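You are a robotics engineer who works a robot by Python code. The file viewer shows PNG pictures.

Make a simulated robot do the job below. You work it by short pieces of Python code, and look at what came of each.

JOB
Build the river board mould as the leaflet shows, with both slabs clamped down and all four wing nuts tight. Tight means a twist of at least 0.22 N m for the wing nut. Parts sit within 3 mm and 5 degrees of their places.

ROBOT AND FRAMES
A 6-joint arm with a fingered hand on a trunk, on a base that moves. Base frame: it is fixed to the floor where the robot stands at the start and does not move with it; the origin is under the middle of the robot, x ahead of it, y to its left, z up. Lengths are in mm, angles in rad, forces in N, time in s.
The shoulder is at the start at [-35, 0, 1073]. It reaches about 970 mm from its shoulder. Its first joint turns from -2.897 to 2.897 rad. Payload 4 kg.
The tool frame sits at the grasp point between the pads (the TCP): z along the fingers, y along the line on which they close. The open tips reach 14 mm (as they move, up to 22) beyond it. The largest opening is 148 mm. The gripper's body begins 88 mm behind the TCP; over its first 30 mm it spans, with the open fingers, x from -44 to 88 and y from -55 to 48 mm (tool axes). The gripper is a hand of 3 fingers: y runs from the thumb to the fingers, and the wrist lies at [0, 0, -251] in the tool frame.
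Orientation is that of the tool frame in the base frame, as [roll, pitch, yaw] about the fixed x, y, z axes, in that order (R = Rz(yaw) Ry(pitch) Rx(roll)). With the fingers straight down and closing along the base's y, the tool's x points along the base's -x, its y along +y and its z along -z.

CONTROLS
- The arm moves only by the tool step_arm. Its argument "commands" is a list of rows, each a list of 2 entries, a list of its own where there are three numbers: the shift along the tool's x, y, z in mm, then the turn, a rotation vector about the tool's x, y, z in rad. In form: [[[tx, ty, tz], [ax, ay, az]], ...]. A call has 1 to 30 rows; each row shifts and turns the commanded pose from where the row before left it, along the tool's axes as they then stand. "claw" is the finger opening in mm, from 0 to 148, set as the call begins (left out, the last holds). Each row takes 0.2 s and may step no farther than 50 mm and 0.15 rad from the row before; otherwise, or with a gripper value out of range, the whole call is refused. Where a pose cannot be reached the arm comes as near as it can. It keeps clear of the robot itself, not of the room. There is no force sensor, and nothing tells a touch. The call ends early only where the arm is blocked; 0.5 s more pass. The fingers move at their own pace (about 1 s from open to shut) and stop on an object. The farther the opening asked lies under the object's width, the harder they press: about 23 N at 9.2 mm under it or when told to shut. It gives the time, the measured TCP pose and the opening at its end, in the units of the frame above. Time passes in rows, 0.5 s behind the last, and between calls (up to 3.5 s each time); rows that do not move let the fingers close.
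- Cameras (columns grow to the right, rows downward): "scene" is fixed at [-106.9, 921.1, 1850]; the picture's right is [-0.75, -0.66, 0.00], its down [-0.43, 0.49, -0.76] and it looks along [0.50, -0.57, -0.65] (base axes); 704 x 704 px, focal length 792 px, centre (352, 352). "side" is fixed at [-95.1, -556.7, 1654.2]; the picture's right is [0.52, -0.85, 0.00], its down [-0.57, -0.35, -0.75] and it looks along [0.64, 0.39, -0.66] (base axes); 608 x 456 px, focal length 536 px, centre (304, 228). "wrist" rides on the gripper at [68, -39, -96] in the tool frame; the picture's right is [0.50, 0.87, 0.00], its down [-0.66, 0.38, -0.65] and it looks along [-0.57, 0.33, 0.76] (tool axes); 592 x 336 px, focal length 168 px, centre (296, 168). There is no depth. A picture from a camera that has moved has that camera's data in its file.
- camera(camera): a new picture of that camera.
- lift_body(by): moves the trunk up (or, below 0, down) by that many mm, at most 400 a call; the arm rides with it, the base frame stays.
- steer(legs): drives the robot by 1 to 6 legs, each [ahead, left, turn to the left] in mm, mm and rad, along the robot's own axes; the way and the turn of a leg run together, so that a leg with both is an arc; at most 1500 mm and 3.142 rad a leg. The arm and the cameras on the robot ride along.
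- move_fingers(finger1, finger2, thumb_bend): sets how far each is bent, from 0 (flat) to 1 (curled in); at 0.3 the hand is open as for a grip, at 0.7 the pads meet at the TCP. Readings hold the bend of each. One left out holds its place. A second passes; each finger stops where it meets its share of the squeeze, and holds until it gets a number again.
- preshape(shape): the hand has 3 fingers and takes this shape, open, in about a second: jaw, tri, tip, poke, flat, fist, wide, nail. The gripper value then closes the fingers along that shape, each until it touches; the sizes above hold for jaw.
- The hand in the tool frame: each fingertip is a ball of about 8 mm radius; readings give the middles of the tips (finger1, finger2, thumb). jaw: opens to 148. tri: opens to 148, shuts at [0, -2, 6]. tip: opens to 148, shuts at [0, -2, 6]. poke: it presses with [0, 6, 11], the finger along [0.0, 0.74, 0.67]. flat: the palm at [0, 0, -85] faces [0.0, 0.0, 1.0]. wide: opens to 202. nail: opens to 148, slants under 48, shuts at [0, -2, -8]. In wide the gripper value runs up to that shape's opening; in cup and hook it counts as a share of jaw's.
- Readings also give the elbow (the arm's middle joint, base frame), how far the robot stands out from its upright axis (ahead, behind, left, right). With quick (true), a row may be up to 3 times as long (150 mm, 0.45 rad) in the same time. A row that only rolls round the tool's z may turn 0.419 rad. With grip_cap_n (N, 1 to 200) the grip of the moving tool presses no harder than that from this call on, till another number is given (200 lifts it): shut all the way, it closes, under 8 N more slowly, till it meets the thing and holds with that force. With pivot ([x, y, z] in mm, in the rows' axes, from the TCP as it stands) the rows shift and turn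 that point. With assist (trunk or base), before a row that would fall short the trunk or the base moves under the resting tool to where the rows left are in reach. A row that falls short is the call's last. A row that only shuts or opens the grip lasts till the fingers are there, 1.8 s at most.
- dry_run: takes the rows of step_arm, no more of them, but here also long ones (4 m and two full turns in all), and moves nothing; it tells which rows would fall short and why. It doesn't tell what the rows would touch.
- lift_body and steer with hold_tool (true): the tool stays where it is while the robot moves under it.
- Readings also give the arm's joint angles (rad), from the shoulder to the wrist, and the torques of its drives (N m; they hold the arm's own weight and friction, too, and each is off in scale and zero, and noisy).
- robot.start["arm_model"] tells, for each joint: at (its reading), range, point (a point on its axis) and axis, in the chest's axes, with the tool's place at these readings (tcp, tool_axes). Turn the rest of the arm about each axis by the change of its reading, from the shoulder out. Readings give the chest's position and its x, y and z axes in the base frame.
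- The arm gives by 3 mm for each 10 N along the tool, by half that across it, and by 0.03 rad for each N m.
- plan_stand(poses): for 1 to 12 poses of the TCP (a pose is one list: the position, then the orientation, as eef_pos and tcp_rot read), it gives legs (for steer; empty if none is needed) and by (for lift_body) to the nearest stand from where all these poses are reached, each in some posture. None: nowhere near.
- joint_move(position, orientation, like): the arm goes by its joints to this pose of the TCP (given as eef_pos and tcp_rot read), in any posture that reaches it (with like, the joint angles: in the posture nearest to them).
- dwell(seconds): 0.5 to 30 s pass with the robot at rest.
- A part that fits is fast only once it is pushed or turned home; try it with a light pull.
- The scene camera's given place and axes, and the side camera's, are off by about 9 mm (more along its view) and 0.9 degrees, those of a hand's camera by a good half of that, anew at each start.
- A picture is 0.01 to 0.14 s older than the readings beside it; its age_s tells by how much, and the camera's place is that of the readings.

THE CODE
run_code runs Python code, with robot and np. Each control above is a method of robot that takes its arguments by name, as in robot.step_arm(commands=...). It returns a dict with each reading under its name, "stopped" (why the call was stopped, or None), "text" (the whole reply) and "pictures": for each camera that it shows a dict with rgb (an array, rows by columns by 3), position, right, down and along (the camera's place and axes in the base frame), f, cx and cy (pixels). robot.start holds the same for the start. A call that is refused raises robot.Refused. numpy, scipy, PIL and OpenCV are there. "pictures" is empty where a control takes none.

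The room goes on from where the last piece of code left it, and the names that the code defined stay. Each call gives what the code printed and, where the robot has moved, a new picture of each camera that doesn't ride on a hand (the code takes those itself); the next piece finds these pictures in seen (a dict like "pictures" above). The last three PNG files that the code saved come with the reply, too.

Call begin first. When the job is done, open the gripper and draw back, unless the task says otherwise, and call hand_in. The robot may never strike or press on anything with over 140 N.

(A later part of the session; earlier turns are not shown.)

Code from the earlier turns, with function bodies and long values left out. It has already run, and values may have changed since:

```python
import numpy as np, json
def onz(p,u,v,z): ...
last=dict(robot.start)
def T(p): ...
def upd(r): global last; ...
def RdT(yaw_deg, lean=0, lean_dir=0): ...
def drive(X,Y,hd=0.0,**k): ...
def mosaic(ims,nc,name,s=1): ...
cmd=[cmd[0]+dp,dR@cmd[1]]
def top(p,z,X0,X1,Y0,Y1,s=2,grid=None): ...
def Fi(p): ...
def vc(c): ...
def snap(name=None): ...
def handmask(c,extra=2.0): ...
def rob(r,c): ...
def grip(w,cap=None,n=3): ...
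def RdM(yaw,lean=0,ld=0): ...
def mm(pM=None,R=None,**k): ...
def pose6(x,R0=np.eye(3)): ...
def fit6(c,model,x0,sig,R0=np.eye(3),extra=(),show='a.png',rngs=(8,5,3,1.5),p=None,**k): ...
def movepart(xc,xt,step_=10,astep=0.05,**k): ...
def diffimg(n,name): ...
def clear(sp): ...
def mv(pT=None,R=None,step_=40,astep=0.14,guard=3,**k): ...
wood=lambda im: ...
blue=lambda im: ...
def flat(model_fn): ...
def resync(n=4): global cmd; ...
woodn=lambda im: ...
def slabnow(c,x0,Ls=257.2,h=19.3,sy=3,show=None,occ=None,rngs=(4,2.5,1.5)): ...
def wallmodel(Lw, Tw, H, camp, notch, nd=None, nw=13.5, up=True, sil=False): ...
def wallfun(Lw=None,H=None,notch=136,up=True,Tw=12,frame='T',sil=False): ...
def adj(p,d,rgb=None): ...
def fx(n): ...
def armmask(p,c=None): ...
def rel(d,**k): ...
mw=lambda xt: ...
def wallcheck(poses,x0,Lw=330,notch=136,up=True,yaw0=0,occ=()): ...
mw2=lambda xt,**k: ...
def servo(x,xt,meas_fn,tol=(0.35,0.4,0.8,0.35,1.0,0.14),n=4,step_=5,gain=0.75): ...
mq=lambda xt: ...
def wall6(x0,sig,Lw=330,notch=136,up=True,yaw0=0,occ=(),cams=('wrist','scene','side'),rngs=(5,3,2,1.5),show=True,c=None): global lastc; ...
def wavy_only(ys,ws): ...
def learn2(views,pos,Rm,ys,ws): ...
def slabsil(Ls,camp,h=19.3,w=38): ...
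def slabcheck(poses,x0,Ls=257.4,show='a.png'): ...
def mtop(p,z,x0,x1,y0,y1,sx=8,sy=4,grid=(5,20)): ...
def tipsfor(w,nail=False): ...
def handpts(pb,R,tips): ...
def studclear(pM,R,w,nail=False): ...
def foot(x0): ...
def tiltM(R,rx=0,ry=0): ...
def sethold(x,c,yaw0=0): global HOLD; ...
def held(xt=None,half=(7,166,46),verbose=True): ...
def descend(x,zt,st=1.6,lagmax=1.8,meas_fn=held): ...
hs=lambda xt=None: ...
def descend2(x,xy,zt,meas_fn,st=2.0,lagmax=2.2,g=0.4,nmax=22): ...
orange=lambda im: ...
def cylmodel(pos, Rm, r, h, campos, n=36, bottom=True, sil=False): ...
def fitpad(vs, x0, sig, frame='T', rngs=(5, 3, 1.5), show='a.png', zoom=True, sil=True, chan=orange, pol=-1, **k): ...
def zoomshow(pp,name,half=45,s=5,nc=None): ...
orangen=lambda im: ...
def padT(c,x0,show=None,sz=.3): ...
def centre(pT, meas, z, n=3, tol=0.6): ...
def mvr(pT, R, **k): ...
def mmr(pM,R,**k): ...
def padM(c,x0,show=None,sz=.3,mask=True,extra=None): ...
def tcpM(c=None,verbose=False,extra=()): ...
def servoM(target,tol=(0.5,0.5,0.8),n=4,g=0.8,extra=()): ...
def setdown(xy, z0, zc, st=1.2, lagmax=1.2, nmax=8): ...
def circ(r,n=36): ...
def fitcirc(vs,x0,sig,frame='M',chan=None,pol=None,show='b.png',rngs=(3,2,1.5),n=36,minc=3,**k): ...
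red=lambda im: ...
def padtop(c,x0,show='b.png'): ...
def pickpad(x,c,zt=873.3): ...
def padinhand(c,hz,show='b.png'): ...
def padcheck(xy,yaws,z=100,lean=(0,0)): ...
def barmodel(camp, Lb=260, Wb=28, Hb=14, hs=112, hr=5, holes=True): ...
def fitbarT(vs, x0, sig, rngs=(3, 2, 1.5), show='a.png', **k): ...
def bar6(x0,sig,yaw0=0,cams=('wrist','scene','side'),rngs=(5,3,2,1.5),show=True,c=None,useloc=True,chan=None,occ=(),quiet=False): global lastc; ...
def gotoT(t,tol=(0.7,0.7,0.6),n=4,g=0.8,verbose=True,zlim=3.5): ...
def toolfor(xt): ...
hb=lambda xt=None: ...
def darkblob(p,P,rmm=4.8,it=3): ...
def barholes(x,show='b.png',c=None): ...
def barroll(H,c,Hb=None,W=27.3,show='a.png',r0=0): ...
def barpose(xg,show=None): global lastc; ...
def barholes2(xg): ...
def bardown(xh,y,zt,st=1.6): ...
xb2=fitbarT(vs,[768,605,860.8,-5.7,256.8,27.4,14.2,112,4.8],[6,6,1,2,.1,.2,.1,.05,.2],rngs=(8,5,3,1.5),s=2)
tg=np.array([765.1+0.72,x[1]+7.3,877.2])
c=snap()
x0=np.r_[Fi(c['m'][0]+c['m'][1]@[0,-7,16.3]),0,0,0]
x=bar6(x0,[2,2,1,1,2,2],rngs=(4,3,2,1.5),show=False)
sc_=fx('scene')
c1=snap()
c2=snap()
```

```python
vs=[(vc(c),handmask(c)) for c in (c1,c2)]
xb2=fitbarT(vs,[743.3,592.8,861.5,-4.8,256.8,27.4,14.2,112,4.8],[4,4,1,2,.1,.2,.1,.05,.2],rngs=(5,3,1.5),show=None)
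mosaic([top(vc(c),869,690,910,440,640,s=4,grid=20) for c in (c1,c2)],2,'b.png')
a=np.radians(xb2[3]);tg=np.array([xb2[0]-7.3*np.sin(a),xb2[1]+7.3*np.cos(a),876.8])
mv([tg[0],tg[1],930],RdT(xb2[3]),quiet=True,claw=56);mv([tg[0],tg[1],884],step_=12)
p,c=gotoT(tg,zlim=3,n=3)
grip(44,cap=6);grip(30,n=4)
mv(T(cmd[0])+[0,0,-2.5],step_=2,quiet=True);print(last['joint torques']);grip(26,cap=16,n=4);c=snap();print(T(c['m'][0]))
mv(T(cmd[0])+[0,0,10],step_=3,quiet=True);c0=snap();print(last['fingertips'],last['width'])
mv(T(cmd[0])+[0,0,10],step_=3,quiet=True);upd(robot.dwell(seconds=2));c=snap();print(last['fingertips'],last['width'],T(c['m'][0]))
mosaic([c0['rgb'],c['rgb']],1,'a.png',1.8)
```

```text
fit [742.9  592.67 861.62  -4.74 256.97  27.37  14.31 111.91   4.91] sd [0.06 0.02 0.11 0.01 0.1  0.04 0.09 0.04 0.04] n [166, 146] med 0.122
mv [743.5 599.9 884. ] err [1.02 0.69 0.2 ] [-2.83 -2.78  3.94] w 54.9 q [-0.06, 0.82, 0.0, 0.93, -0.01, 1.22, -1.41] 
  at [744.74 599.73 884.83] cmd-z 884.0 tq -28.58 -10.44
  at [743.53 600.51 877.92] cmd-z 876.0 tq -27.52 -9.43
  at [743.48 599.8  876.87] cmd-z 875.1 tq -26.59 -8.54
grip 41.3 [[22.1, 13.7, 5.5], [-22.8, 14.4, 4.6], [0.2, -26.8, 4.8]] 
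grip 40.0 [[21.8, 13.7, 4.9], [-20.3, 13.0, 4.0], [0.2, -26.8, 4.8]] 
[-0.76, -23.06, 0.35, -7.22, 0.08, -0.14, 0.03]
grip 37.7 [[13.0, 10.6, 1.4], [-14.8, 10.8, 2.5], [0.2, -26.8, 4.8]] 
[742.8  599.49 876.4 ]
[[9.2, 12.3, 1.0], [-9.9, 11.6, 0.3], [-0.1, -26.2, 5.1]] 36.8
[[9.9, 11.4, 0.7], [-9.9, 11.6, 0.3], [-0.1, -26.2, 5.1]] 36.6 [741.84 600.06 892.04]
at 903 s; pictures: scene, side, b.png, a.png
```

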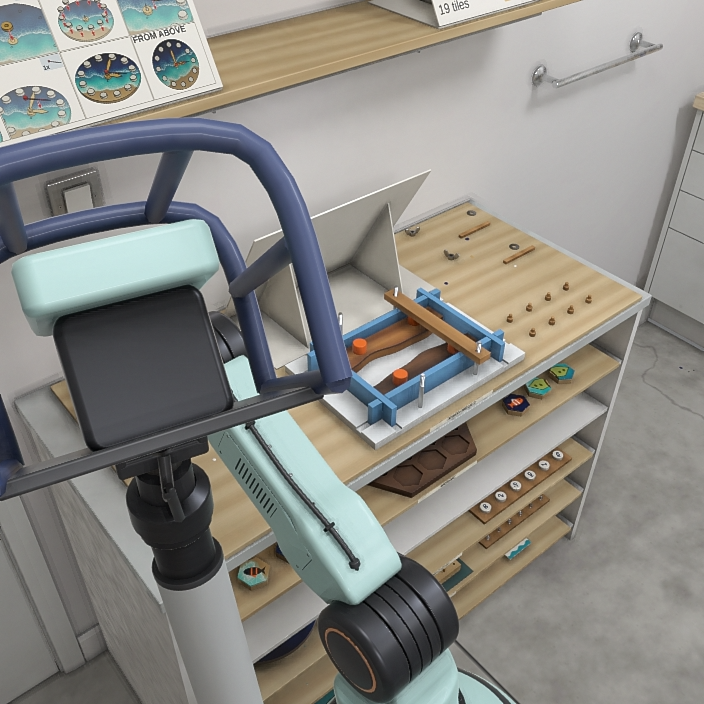

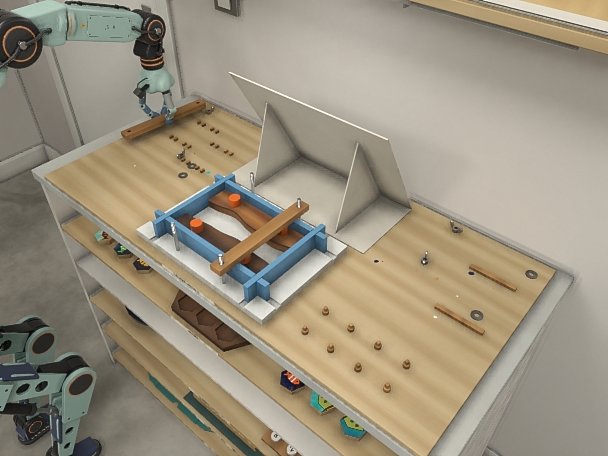

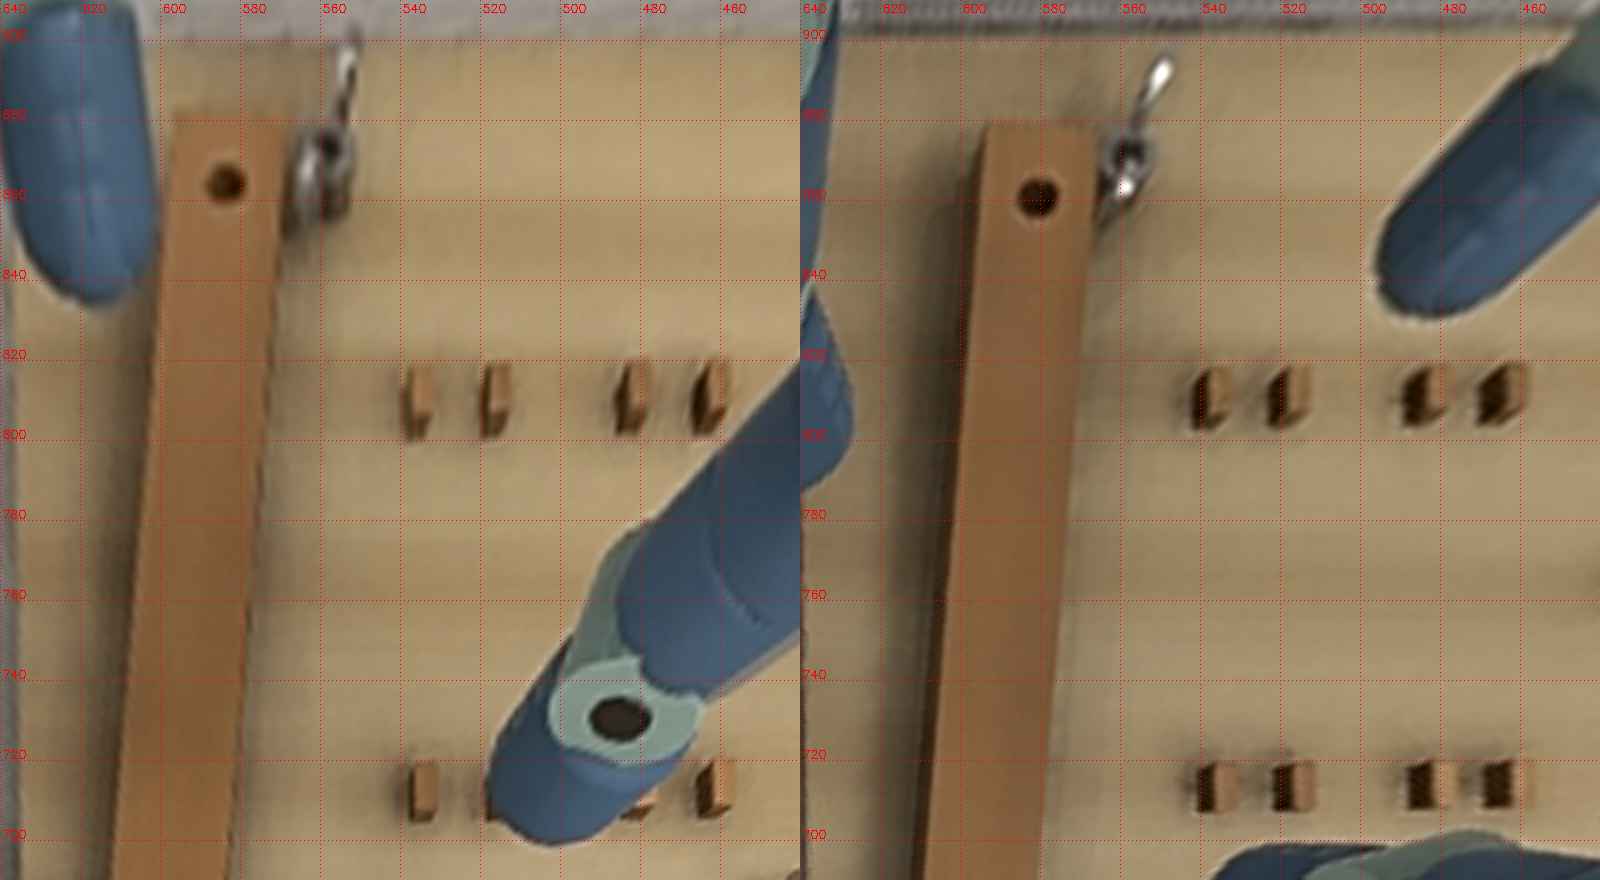

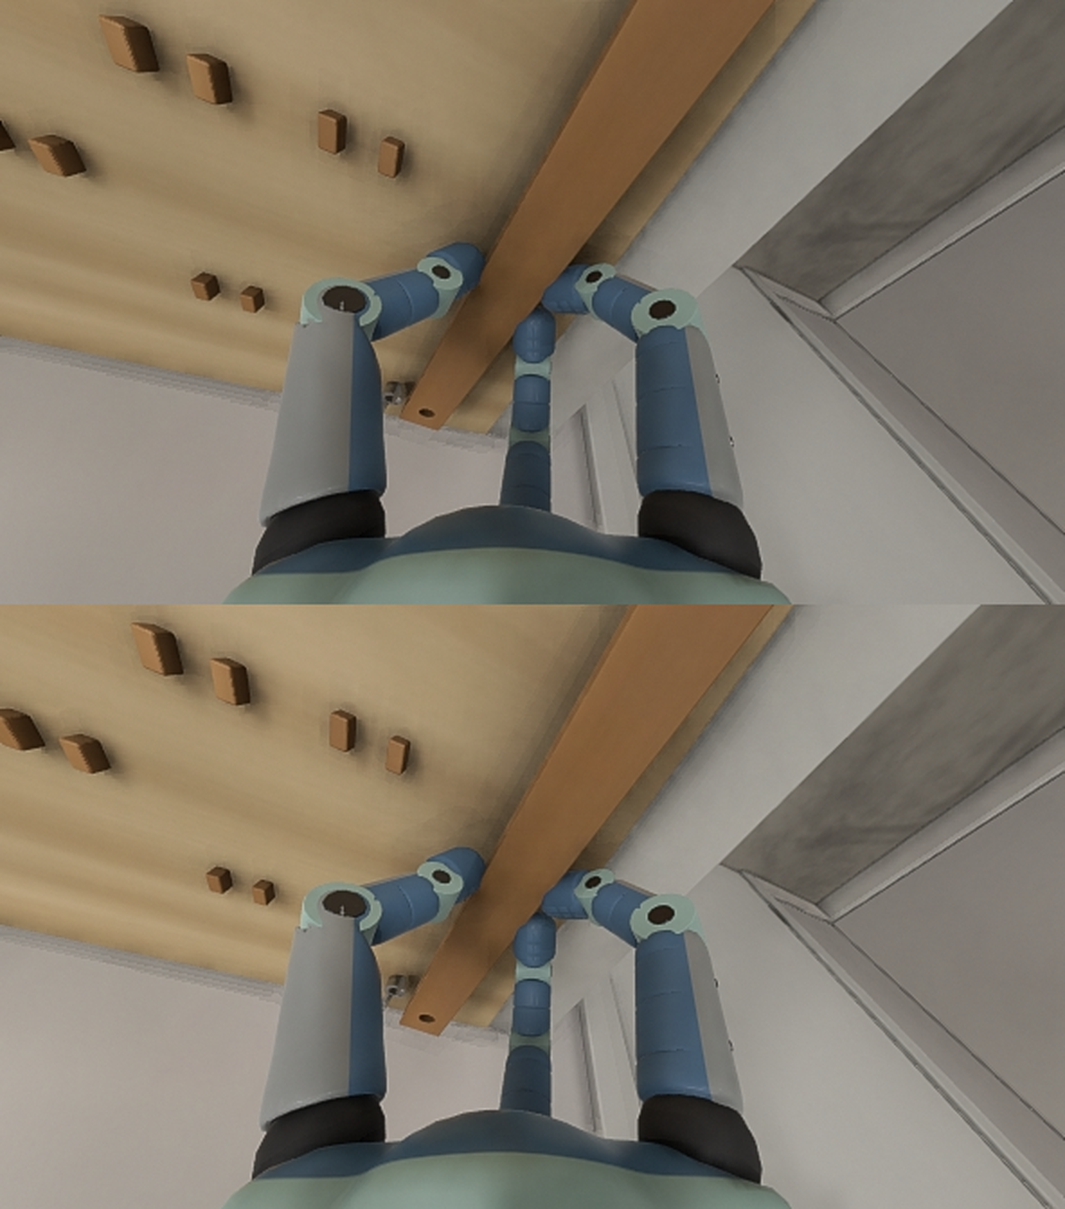

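```python
mv([735,600,903],step_=6,quiet=True);mv([735,533,903],RdT(0.3),step_=10,quiet=True);mv([751,532.5,900],step_=8,quiet=True)
c=snap();tp=T(c['m'][0]);x=fitbarT([(vc(c),handmask(c))],[tp[0],tp[1]-7.3,tp[2]-15,0.3,256.8,27.4,14.2,112,4.8],[3,3,2,2,.1,.1,.1,.05,.2],rngs=(4,2.5,1.5),show='a.png');print(tp,last['fingertips'])
mosaic([top(vc(c),869,690,910,440,640,s=4,grid=20)],1,'b.png')
```

```text
fit [752.8  525.36 886.8    0.82 256.82  27.45  14.08 111.99   4.67] sd [0.74 0.13 0.39 0.02 0.1  0.09 0.1  0.05 0.12] n [94] med 0.207
[751.58 532.75 899.85] [[9.9, 11.4, 0.7], [-9.9, 11.6, 0.3], [-0.1, -26.2, 5.1]]
at 907 s; pictures: scene, side, a.png, b.png
```

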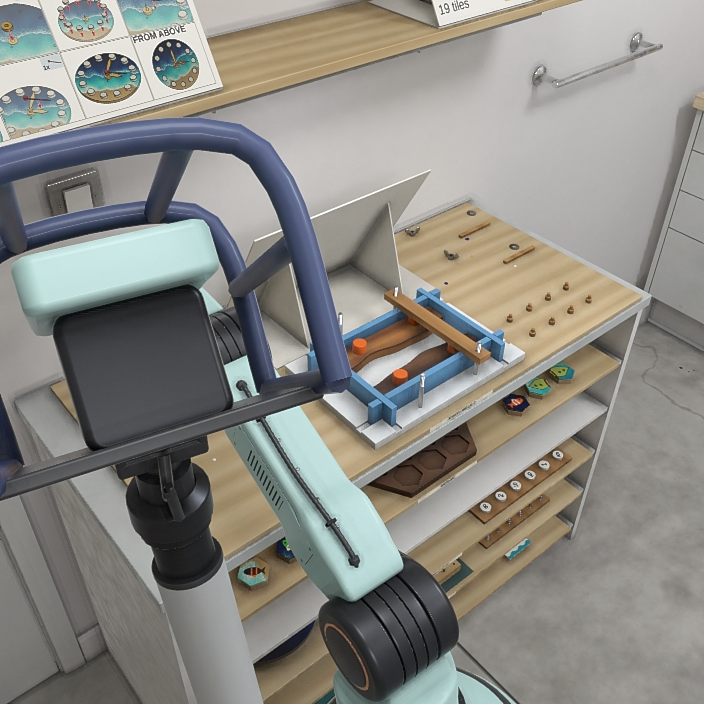

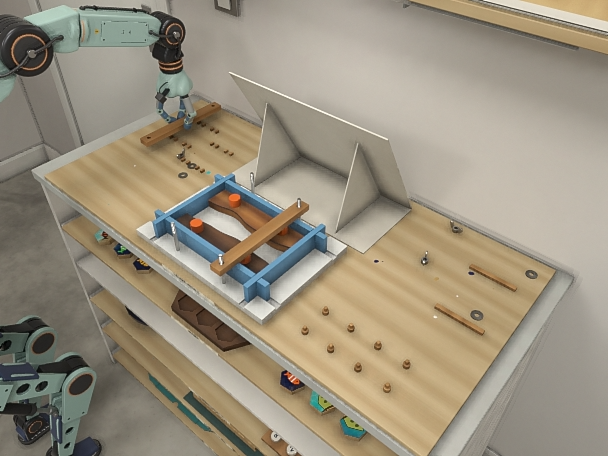

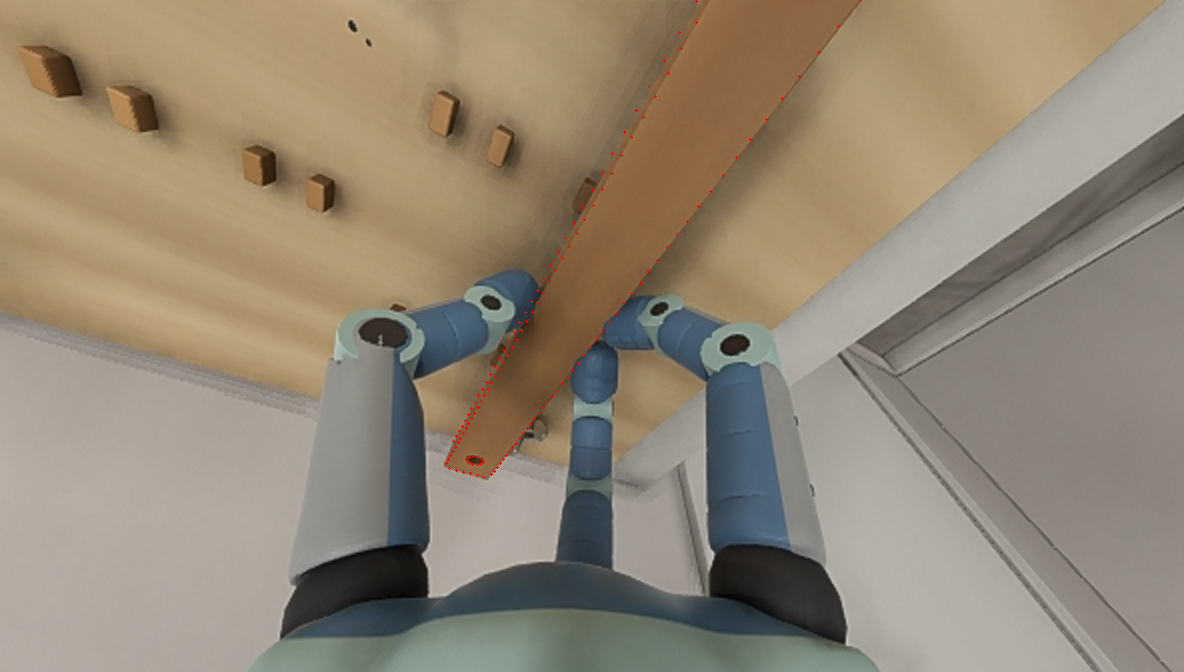

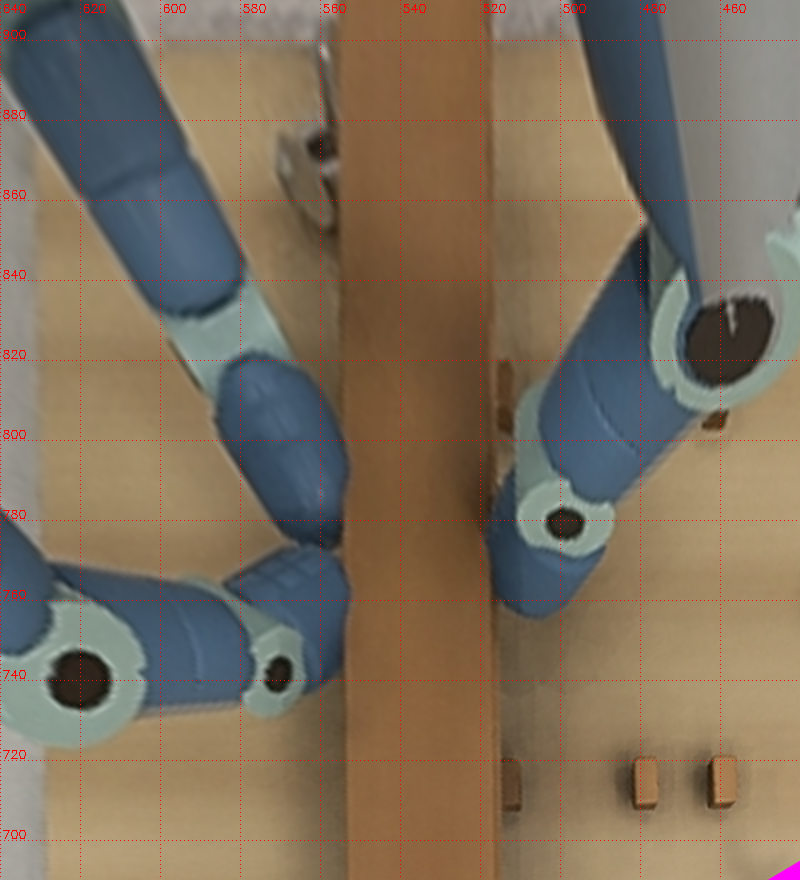

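```python
mv([751,531,888],step_=4,quiet=True)
for z in (886,884.5,883,881.5,880):
    mv([751,531,z],step_=2,quiet=True);c=snap();print(z,T(c['m'][0]),last['joint torques'][1],last['joint torques'][3])
    if last['joint torques'][1]>-26.8 : break
grip(44);grip(56,n=2);mv([751,531,893],step_=4,quiet=True)
c=snap();tp=T(c['m'][0]);x=fitbarT([(vc(c),handmask(c))],[751.5,524,869.5,0.8,256.8,27.4,14.2,112,4.8],[3,3,2,2,.1,.1,.1,.05,.2],rngs=(4,2.5,1.5),show='a.png');print(tp)
```

```text
886 [751.17 531.13 886.47] -28.67 -11.39
884.5 [751.52 531.27 885.78] -29.08 -10.44
883 [751.25 530.95 884.35] -28.81 -10.53
881.5 [751.24 530.94 884.01] -25.31 -8.31
grip 41.2 [[11.5, 13.8, 0.9], [-13.0, 13.8, 0.9], [1.0, -29.2, 4.8]] 
grip 56.9 [[29.7, 18.9, 5.1], [-30.0, 18.1, 5.4], [-0.1, -35.0, 5.1]] 
fit [752.74 524.65 870.03   0.72 256.84  27.34  14.22 111.98   4.63] sd [0.7  0.12 0.41 0.02 0.1  0.09 0.1  0.05 0.09] n [120] med 0.079
[750.81 531.43 893.63]
at 913 s; pictures: scene, side, a.png
```

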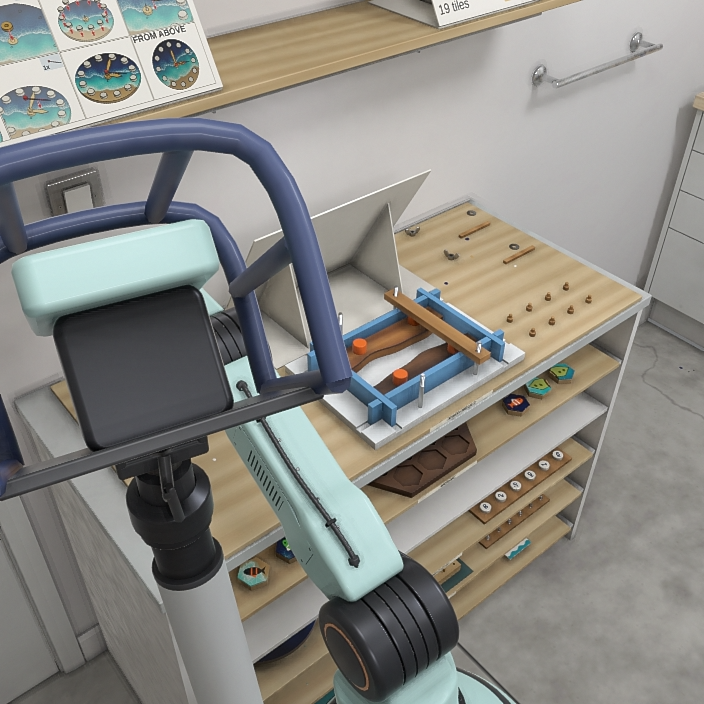

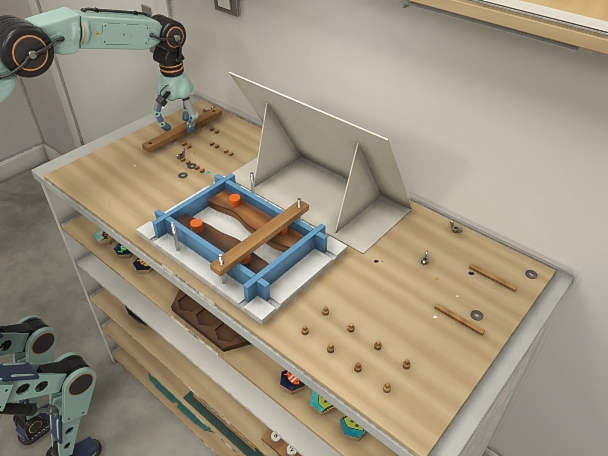

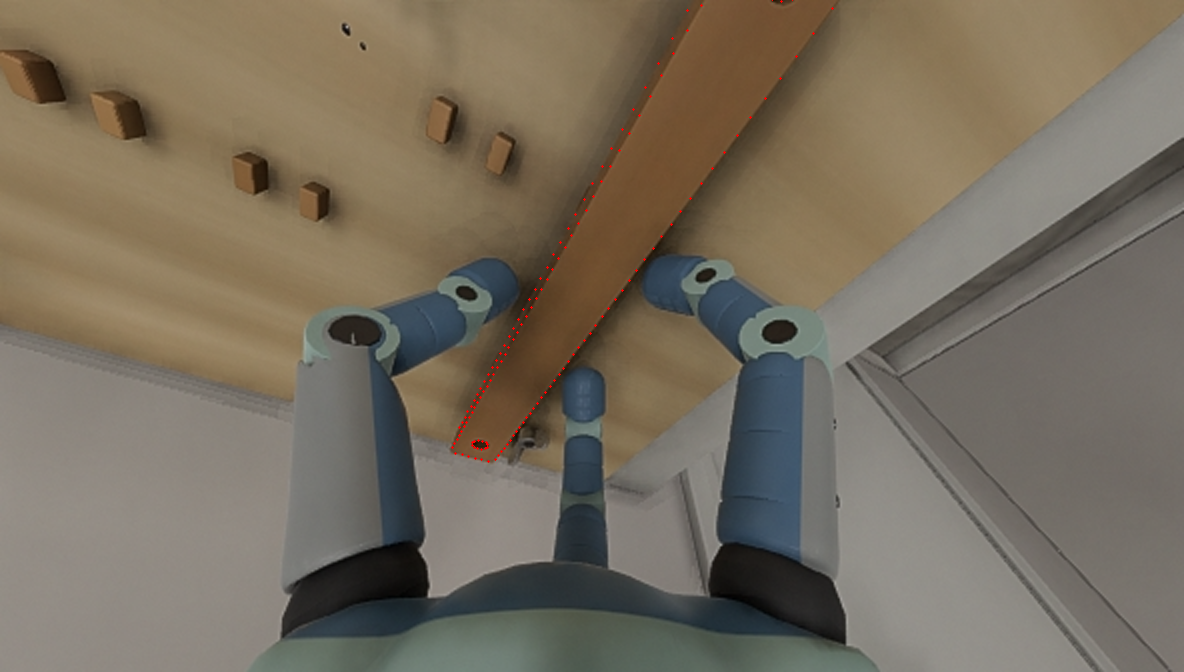

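```python
mv([752.5,531.6,882],RdT(0.7),step_=4,quiet=True);p,c=gotoT([752.3,531.9,880.6],n=2,zlim=2)
grip(44,cap=15);grip(28,n=5)
mv(T(cmd[0])+[0,0,12],step_=4,quiet=True);c0=snap();print(last['fingertips'],last['width'])
mv(T(cmd[0])+[-60,0,15],step_=10,quiet=True);mv([600,530,905],step_=20,quiet=True);upd(robot.dwell(seconds=3));c=snap();print(last['fingertips'],last['width'])
mosaic([c0['rgb'],c['rgb']],1,'a.png',1.8)
```

```text
at [752.97 532.4  881.81] cmd-z 882.0 tq -29.19 -10.0
  at [752.87 530.95 880.82] cmd-z 881.0 tq -28.05 -10.12
  at [752.46 532.2  880.59] cmd-z 881.0 tq -28.98 -10.13
grip 44.6 [[26.0, 15.3, 6.2], [-26.0, 15.4, 6.0], [-0.5, -29.5, 5.8]] 
grip 33.1 [[7.8, 10.9, 0.6], [-8.4, 10.2, 0.8], [0.2, -27.4, 6.4]] 
[[9.1, 10.9, 1.4], [-8.4, 10.2, 0.8], [0.2, -27.4, 6.4]] 33.1
[[9.1, 10.9, 1.4], [-8.4, 10.2, 0.8], [0.2, -27.4, 6.4]] 33.1
at 925 s; pictures: scene, side, a.png
```

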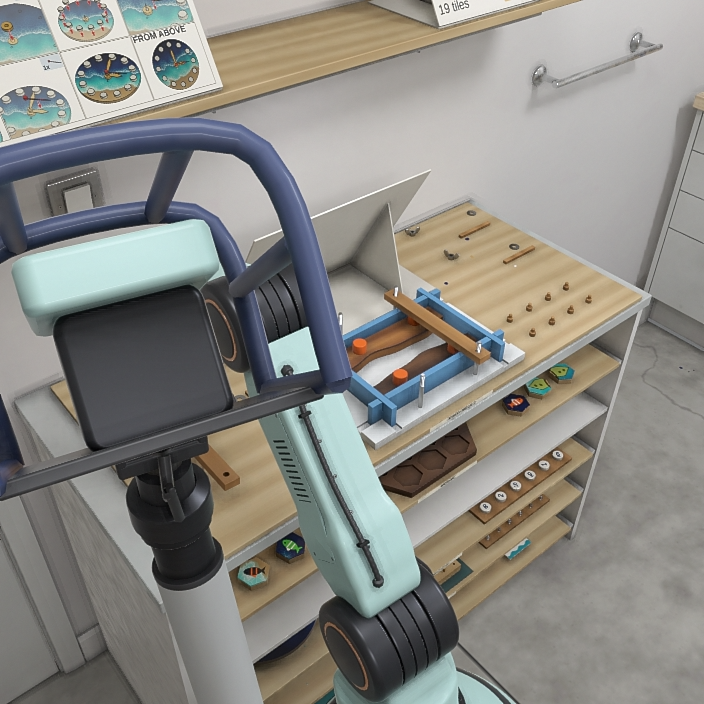

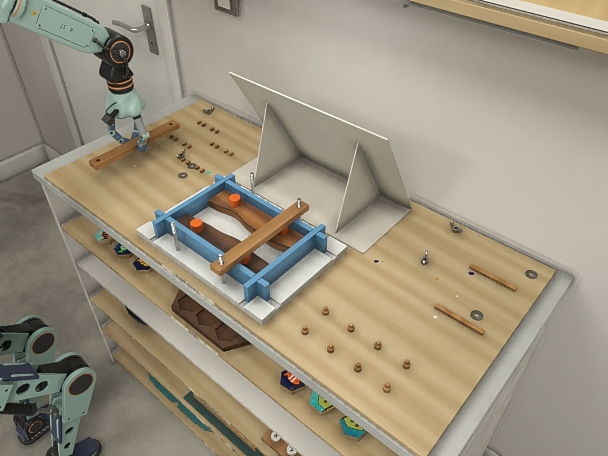

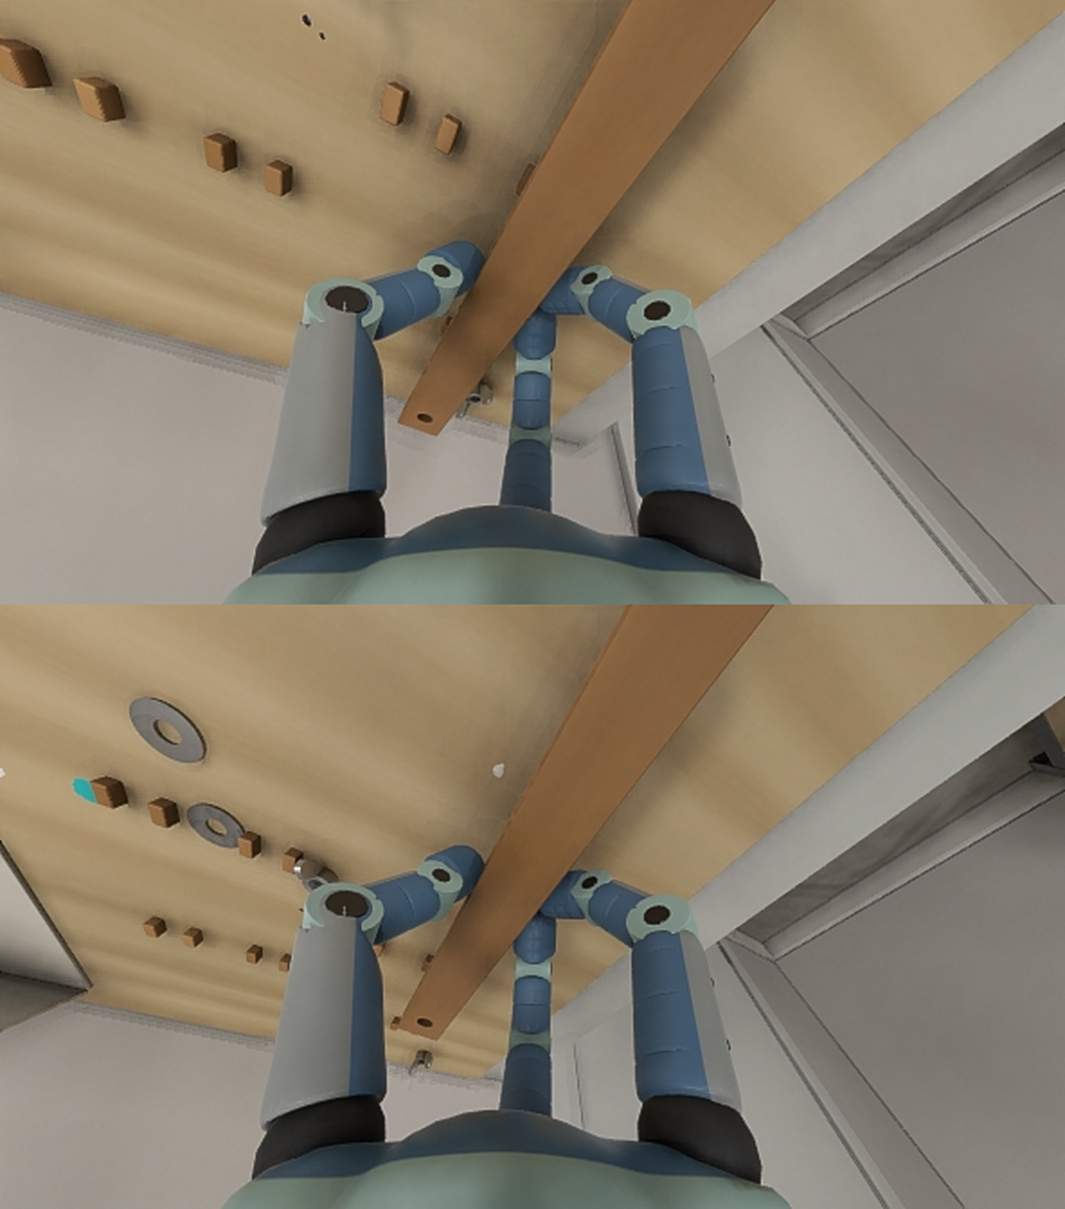

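```python
def holding():
    c=snap();im=c['rgb'][60:90,330:350].reshape(-1,3).mean(0);print('bar patch',im,last['width']);return c
mv([530,540,1010],RdT(0),step_=20,quiet=True);holding()
drive(106,110);resync();c=holding();assert last['width']>31
mm([0,77,135],tiltM(RdM(0),rx=-5),step_=20,quiet=True);mm([0,77,100],step_=10)
c=snap();x0=np.r_[Fi(c['m'][0]+c['m'][1]@[0,-6,10.5]),0,0,0]
x=bar6(x0,[2,2,2,5,2,2],rngs=(4,3,2,1.5),show=False)
x=barpose(x,'a.png')
```

```text
bar patch [126.53  91.71  57.62] 32.4
base [106.527, 108.53, 0.017] None
t 931.6 T [ 522.5   96.  1008.7] z-axis [0.002, 0.001, -1.0] yaw -0.0 w 32.6 q [0.049, 0.093, 0.0, 1.817, 0.012, 1.049, -1.607] stopped None
resync [-0.   -0.48  0.72  1.39 -1.47 -0.79] [0.66 0.59 0.59 1.26 2.14 2.31]
bar patch [173.33 130.51  87.43] 32.6
mv [548.5 163.2 977.5] err [ 1.49  1.39 -1.19] [5.63 3.08 1.96] w 32.6 q [-0.15, 0.21, 0.0, 1.74, -0.13, 1.02, -1.35] 
fit [ 1.06 69.29 89.69  1.85  0.63  0.1 ] sd [0.1  0.03 0.05 0.16 0.02 0.02] n [105, 90, 118] med 0.133
  holes(bottom) [[113.05, 69.5, 88.47], [-110.94, 69.08, 90.91]] in hand [ 0.21 -7.34  9.93]
fit [ 1.25 14.21  0.05 -0.18] sd [0.15 0.02 0.03 0.04] n [94, 92, 118] med 0.154
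bar [ 1.95 69.23 89.49  1.25  0.86  0.19] bottom holes [[114.11, 69.6, 87.81], [-110.2, 68.87, 91.17]]
at 938 s; pictures: scene, side, a.png
```

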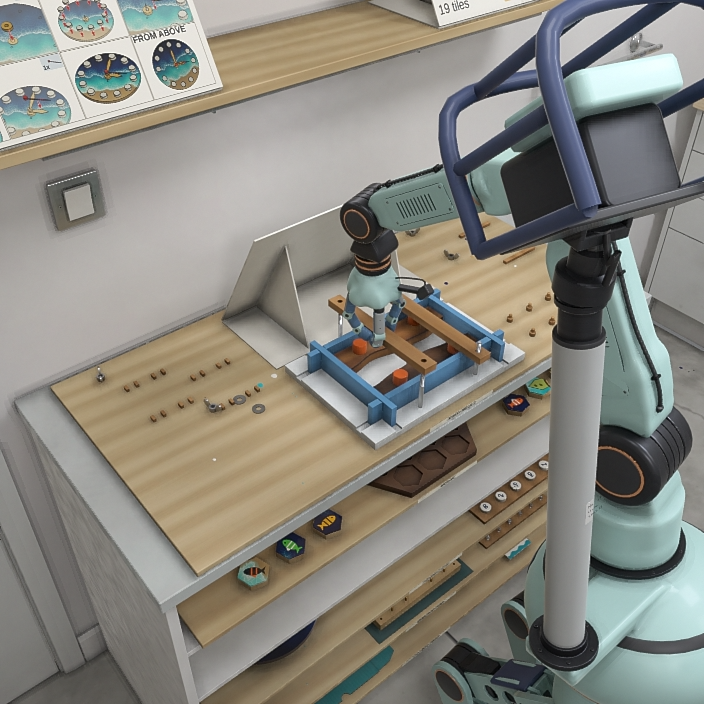

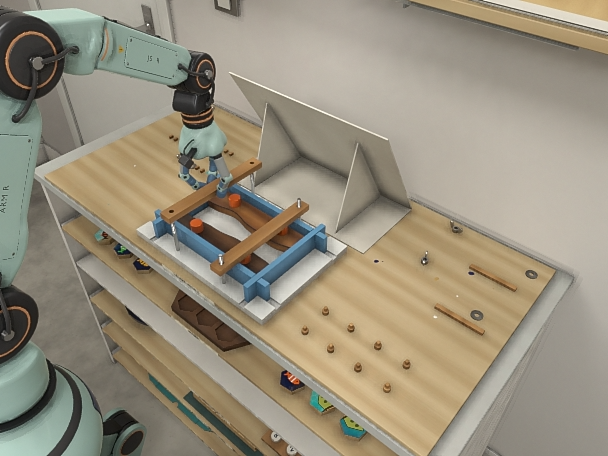

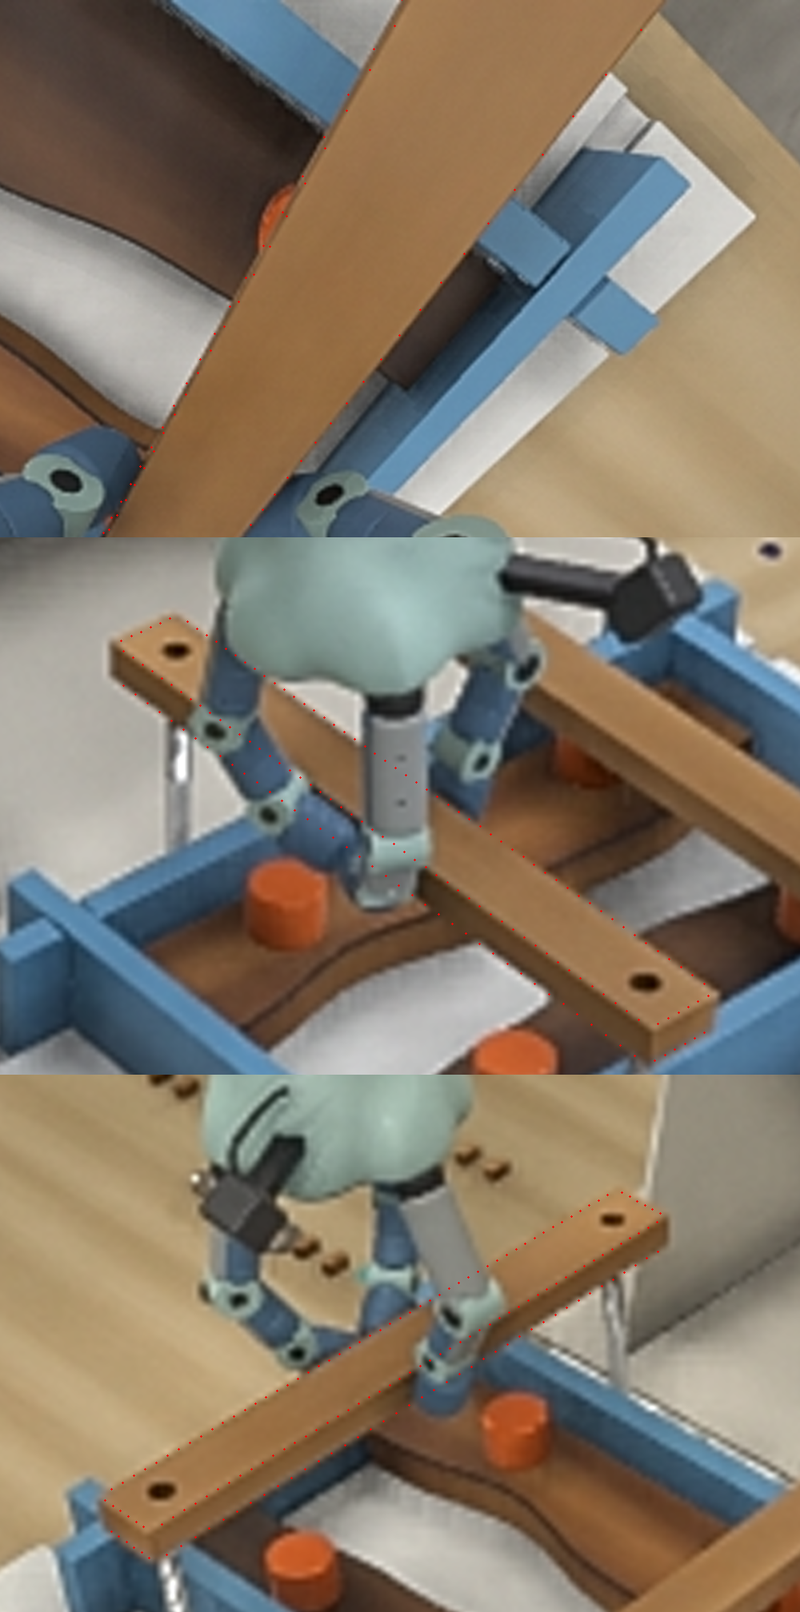

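```python
sethold(x-[0.3,0,0,0,0,0],lastc,90)
xh=servo(hb(),[0,70,83,0,0,0],hb,tol=(0.4,0.4,1.2,0.8,0.45,0.26),n=4)
x=barpose(xh);sethold(x-[0.2,0,0,0,0,0],lastc,90)
assert np.all(np.abs(x-[0,70,83,0,0,0])<[1.2,1,2,1.5,.8,.35])
rel([0,0,-3],step_=3);xh=bardown(hb(),70,68)
```

```text
held [ 1.66 69.2  89.54  1.25  0.86  0.18] lag z -0.98 vis-read [-0.3, 0.0, 0.1] tq -19.33 -9.93
held [-1.71 69.46 83.36 -0.29  0.4   0.16] lag z -0.65 vis-read [-0.7, 0.5, 1.0] tq -18.07 -10.4
held [-0.22 69.76 83.51 -0.48  0.38  0.11] lag z -0.54 vis-read [-0.2, -0.9, 0.6] tq -18.21 -10.13
fit [-0.03 14.2  -0.31 -0.36] sd [0.24 0.02 0.03 0.05] n [58, 86, 120] med 0.168
bar [ 0.05 69.31 82.95 -0.03  0.41  0.22] bottom holes [[112.1, 69.74, 82.14], [-111.99, 68.87, 83.76]]
held [ 1.03 69.45 79.63  0.05  0.48  0.27] lag z -1.02 vis-read [-0.3, 0.3, 0.5] tq -19.1 -9.85
held [ 0.07 70.01 78.09  0.08  0.52  0.3 ] lag z -0.96 vis-read [0.2, 0.3, -0.2] tq -18.8 -9.65
    holes [[112.5, 70.8, 77.6], [-111.7, 70.1, 79.5]] slip [0.5 0.4]
held [-0.19 70.2  77.16 -0.04  0.46  0.25] lag z -0.31 vis-read [-0.5, 0.4, 0.2] tq -18.38 -9.76
    holes [[112.7, 71.2, 76.9], [-111.8, 70.2, 78.4]] slip [0.7 0.4]
held [ 0.62 69.41 75.52  0.1   0.45  0.3 ] lag z -0.32 vis-read [0.2, 0.4, 0.6] tq -17.7 -9.85
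    holes [[113.3, 70.4, 74.8], [-111.2, 69.4, 76.8]] slip [0.2 0.4]
held [ 0.7  69.44 73.42  0.07  0.48  0.33] lag z -0.82 vis-read [-1.2, 0.3, 0.5] tq -18.39 -10.08
    holes [[113.1, 70.3, 73.5], [-111.1, 69.6, 74.6]] slip [1.  0.2]
held [-0.12 70.15 71.87  0.11  0.48  0.34] lag z -0.77 vis-read [-0.8, 0.7, 0.1] tq -18.27 -9.89
    holes [[112.3, 70.8, 72.0], [-112.0, 70.5, 73.1]] slip [1.1 0.3]
held [ 0.36 70.33 70.62  0.03  0.6   0.4 ] lag z -0.43 vis-read [-1.2, 0.8, -0.5] tq -18.74 -9.83
    holes [[112.3, 70.8, 70.7], [-111.9, 70.5, 71.8]] slip [ 1.2 -0. ]
held [ 0.27 70.1  68.57  0.11  0.55  0.35] lag z -0.87 vis-read [-0.3, 0.4, 0.4] tq -18.98 -10.12
    holes [[112.5, 70.8, 68.6], [-111.6, 70.5, 69.8]] slip [1.1 0.2]
held [-0.   70.23 67.24  0.06  0.47  0.29] lag z -0.6 vis-read [-0.6, 0.8, 0.4] tq -18.78 -9.64
    holes [[112.5, 70.8, 67.4], [-111.8, 70.5, 68.8]] slip [1.1 0.7]
at 944 s; pictures: scene, side
```

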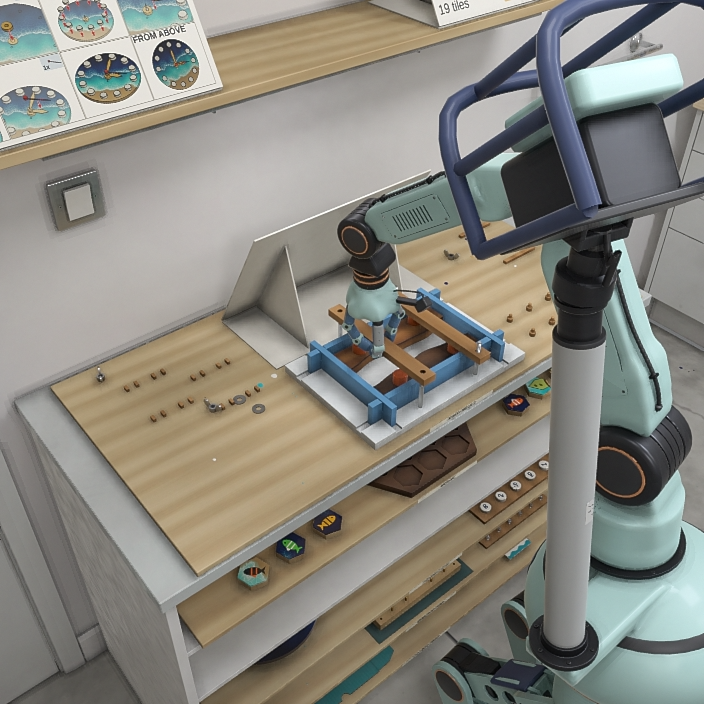

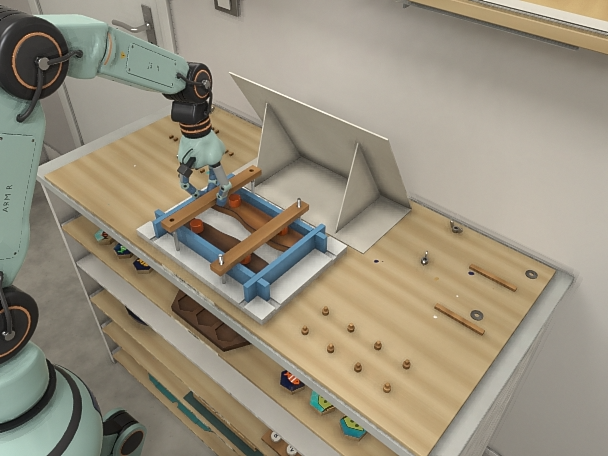

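```python
xh=descend2(xh,[-0.3,69.8],46,hb,st=3,lagmax=2.2)
xh=descend2(xh,[-0.3,69.8],37,hb,st=1.3,lagmax=1.5,nmax=7)
x=bar6(xh,[1,1,1,1,1,1],rngs=(2,1.5),occ=[])
```

```text
held [-0.99 70.13 64.57  0.    0.52  0.36] lag z -0.29 vis-read [0.1, -0.1, -0.6] tq -18.01 -10.35
held [ 0.12 69.45 61.09  0.1   0.57  0.39] lag z -0.75 vis-read [-0.5, -0.2, -0.7] tq -19.2 -9.52
held [ 0.28 69.69 59.06 -0.02  0.54  0.39] lag z 0.2 vis-read [0.2, 1.1, -0.2] tq -18.73 -8.86
held [-0.66 70.2  56.06  0.14  0.47  0.32] lag z 0.23 vis-read [-0.1, 0.0, 0.3] tq -18.68 -9.54
held [ 0.05 69.6  52.44  0.09  0.49  0.3 ] lag z -0.4 vis-read [-0.1, -0.3, -0.7] tq -18.57 -10.17
held [-0.96 69.55 48.91  0.13  0.51  0.33] lag z -0.92 vis-read [0.2, -0.2, 0.1] tq -18.96 -10.25
held [-0.49 69.67 46.69  0.09  0.56  0.38] lag z -0.15 vis-read [-0.6, 0.5, -0.0] tq -19.11 -9.39
held [-0.61 69.63 43.56  0.12  0.5   0.33] lag z -0.28 vis-read [-0.6, 0.3, 0.7] tq -18.9 -9.31
held [-0.48 69.61 42.26  0.13  0.55  0.38] lag z -0.28 vis-read [-0.5, 0.5, 0.8] tq -19.1 -9.3
held [ 0.   70.24 41.11 -0.    0.54  0.35] lag z -0.14 vis-read [-0.3, 0.3, -0.1] tq -19.57 -9.24
held [ 0.05 69.89 40.7   0.07  0.51  0.38] lag z 0.75 vis-read [-0.2, -0.0, -0.1] tq -18.55 -8.94
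held [ 0.44 69.68 40.28  0.06  0.53  0.39] lag z 1.63 vis-read [-0.0, 0.4, -0.4] tq -17.1 -8.69
fit [-0.67 70.25 41.15  0.44 -0.05  0.15] sd [0.11 0.05 0.05 0.21 0.03 0.02] n [77, 84, 117] med 0.122
  holes(bottom) [[111.33, 70.54, 41.25], [-112.67, 69.96, 41.04]] in hand [ 0.62 -7.32  9.59]
at 951 s; pictures: scene, side, a.png
```

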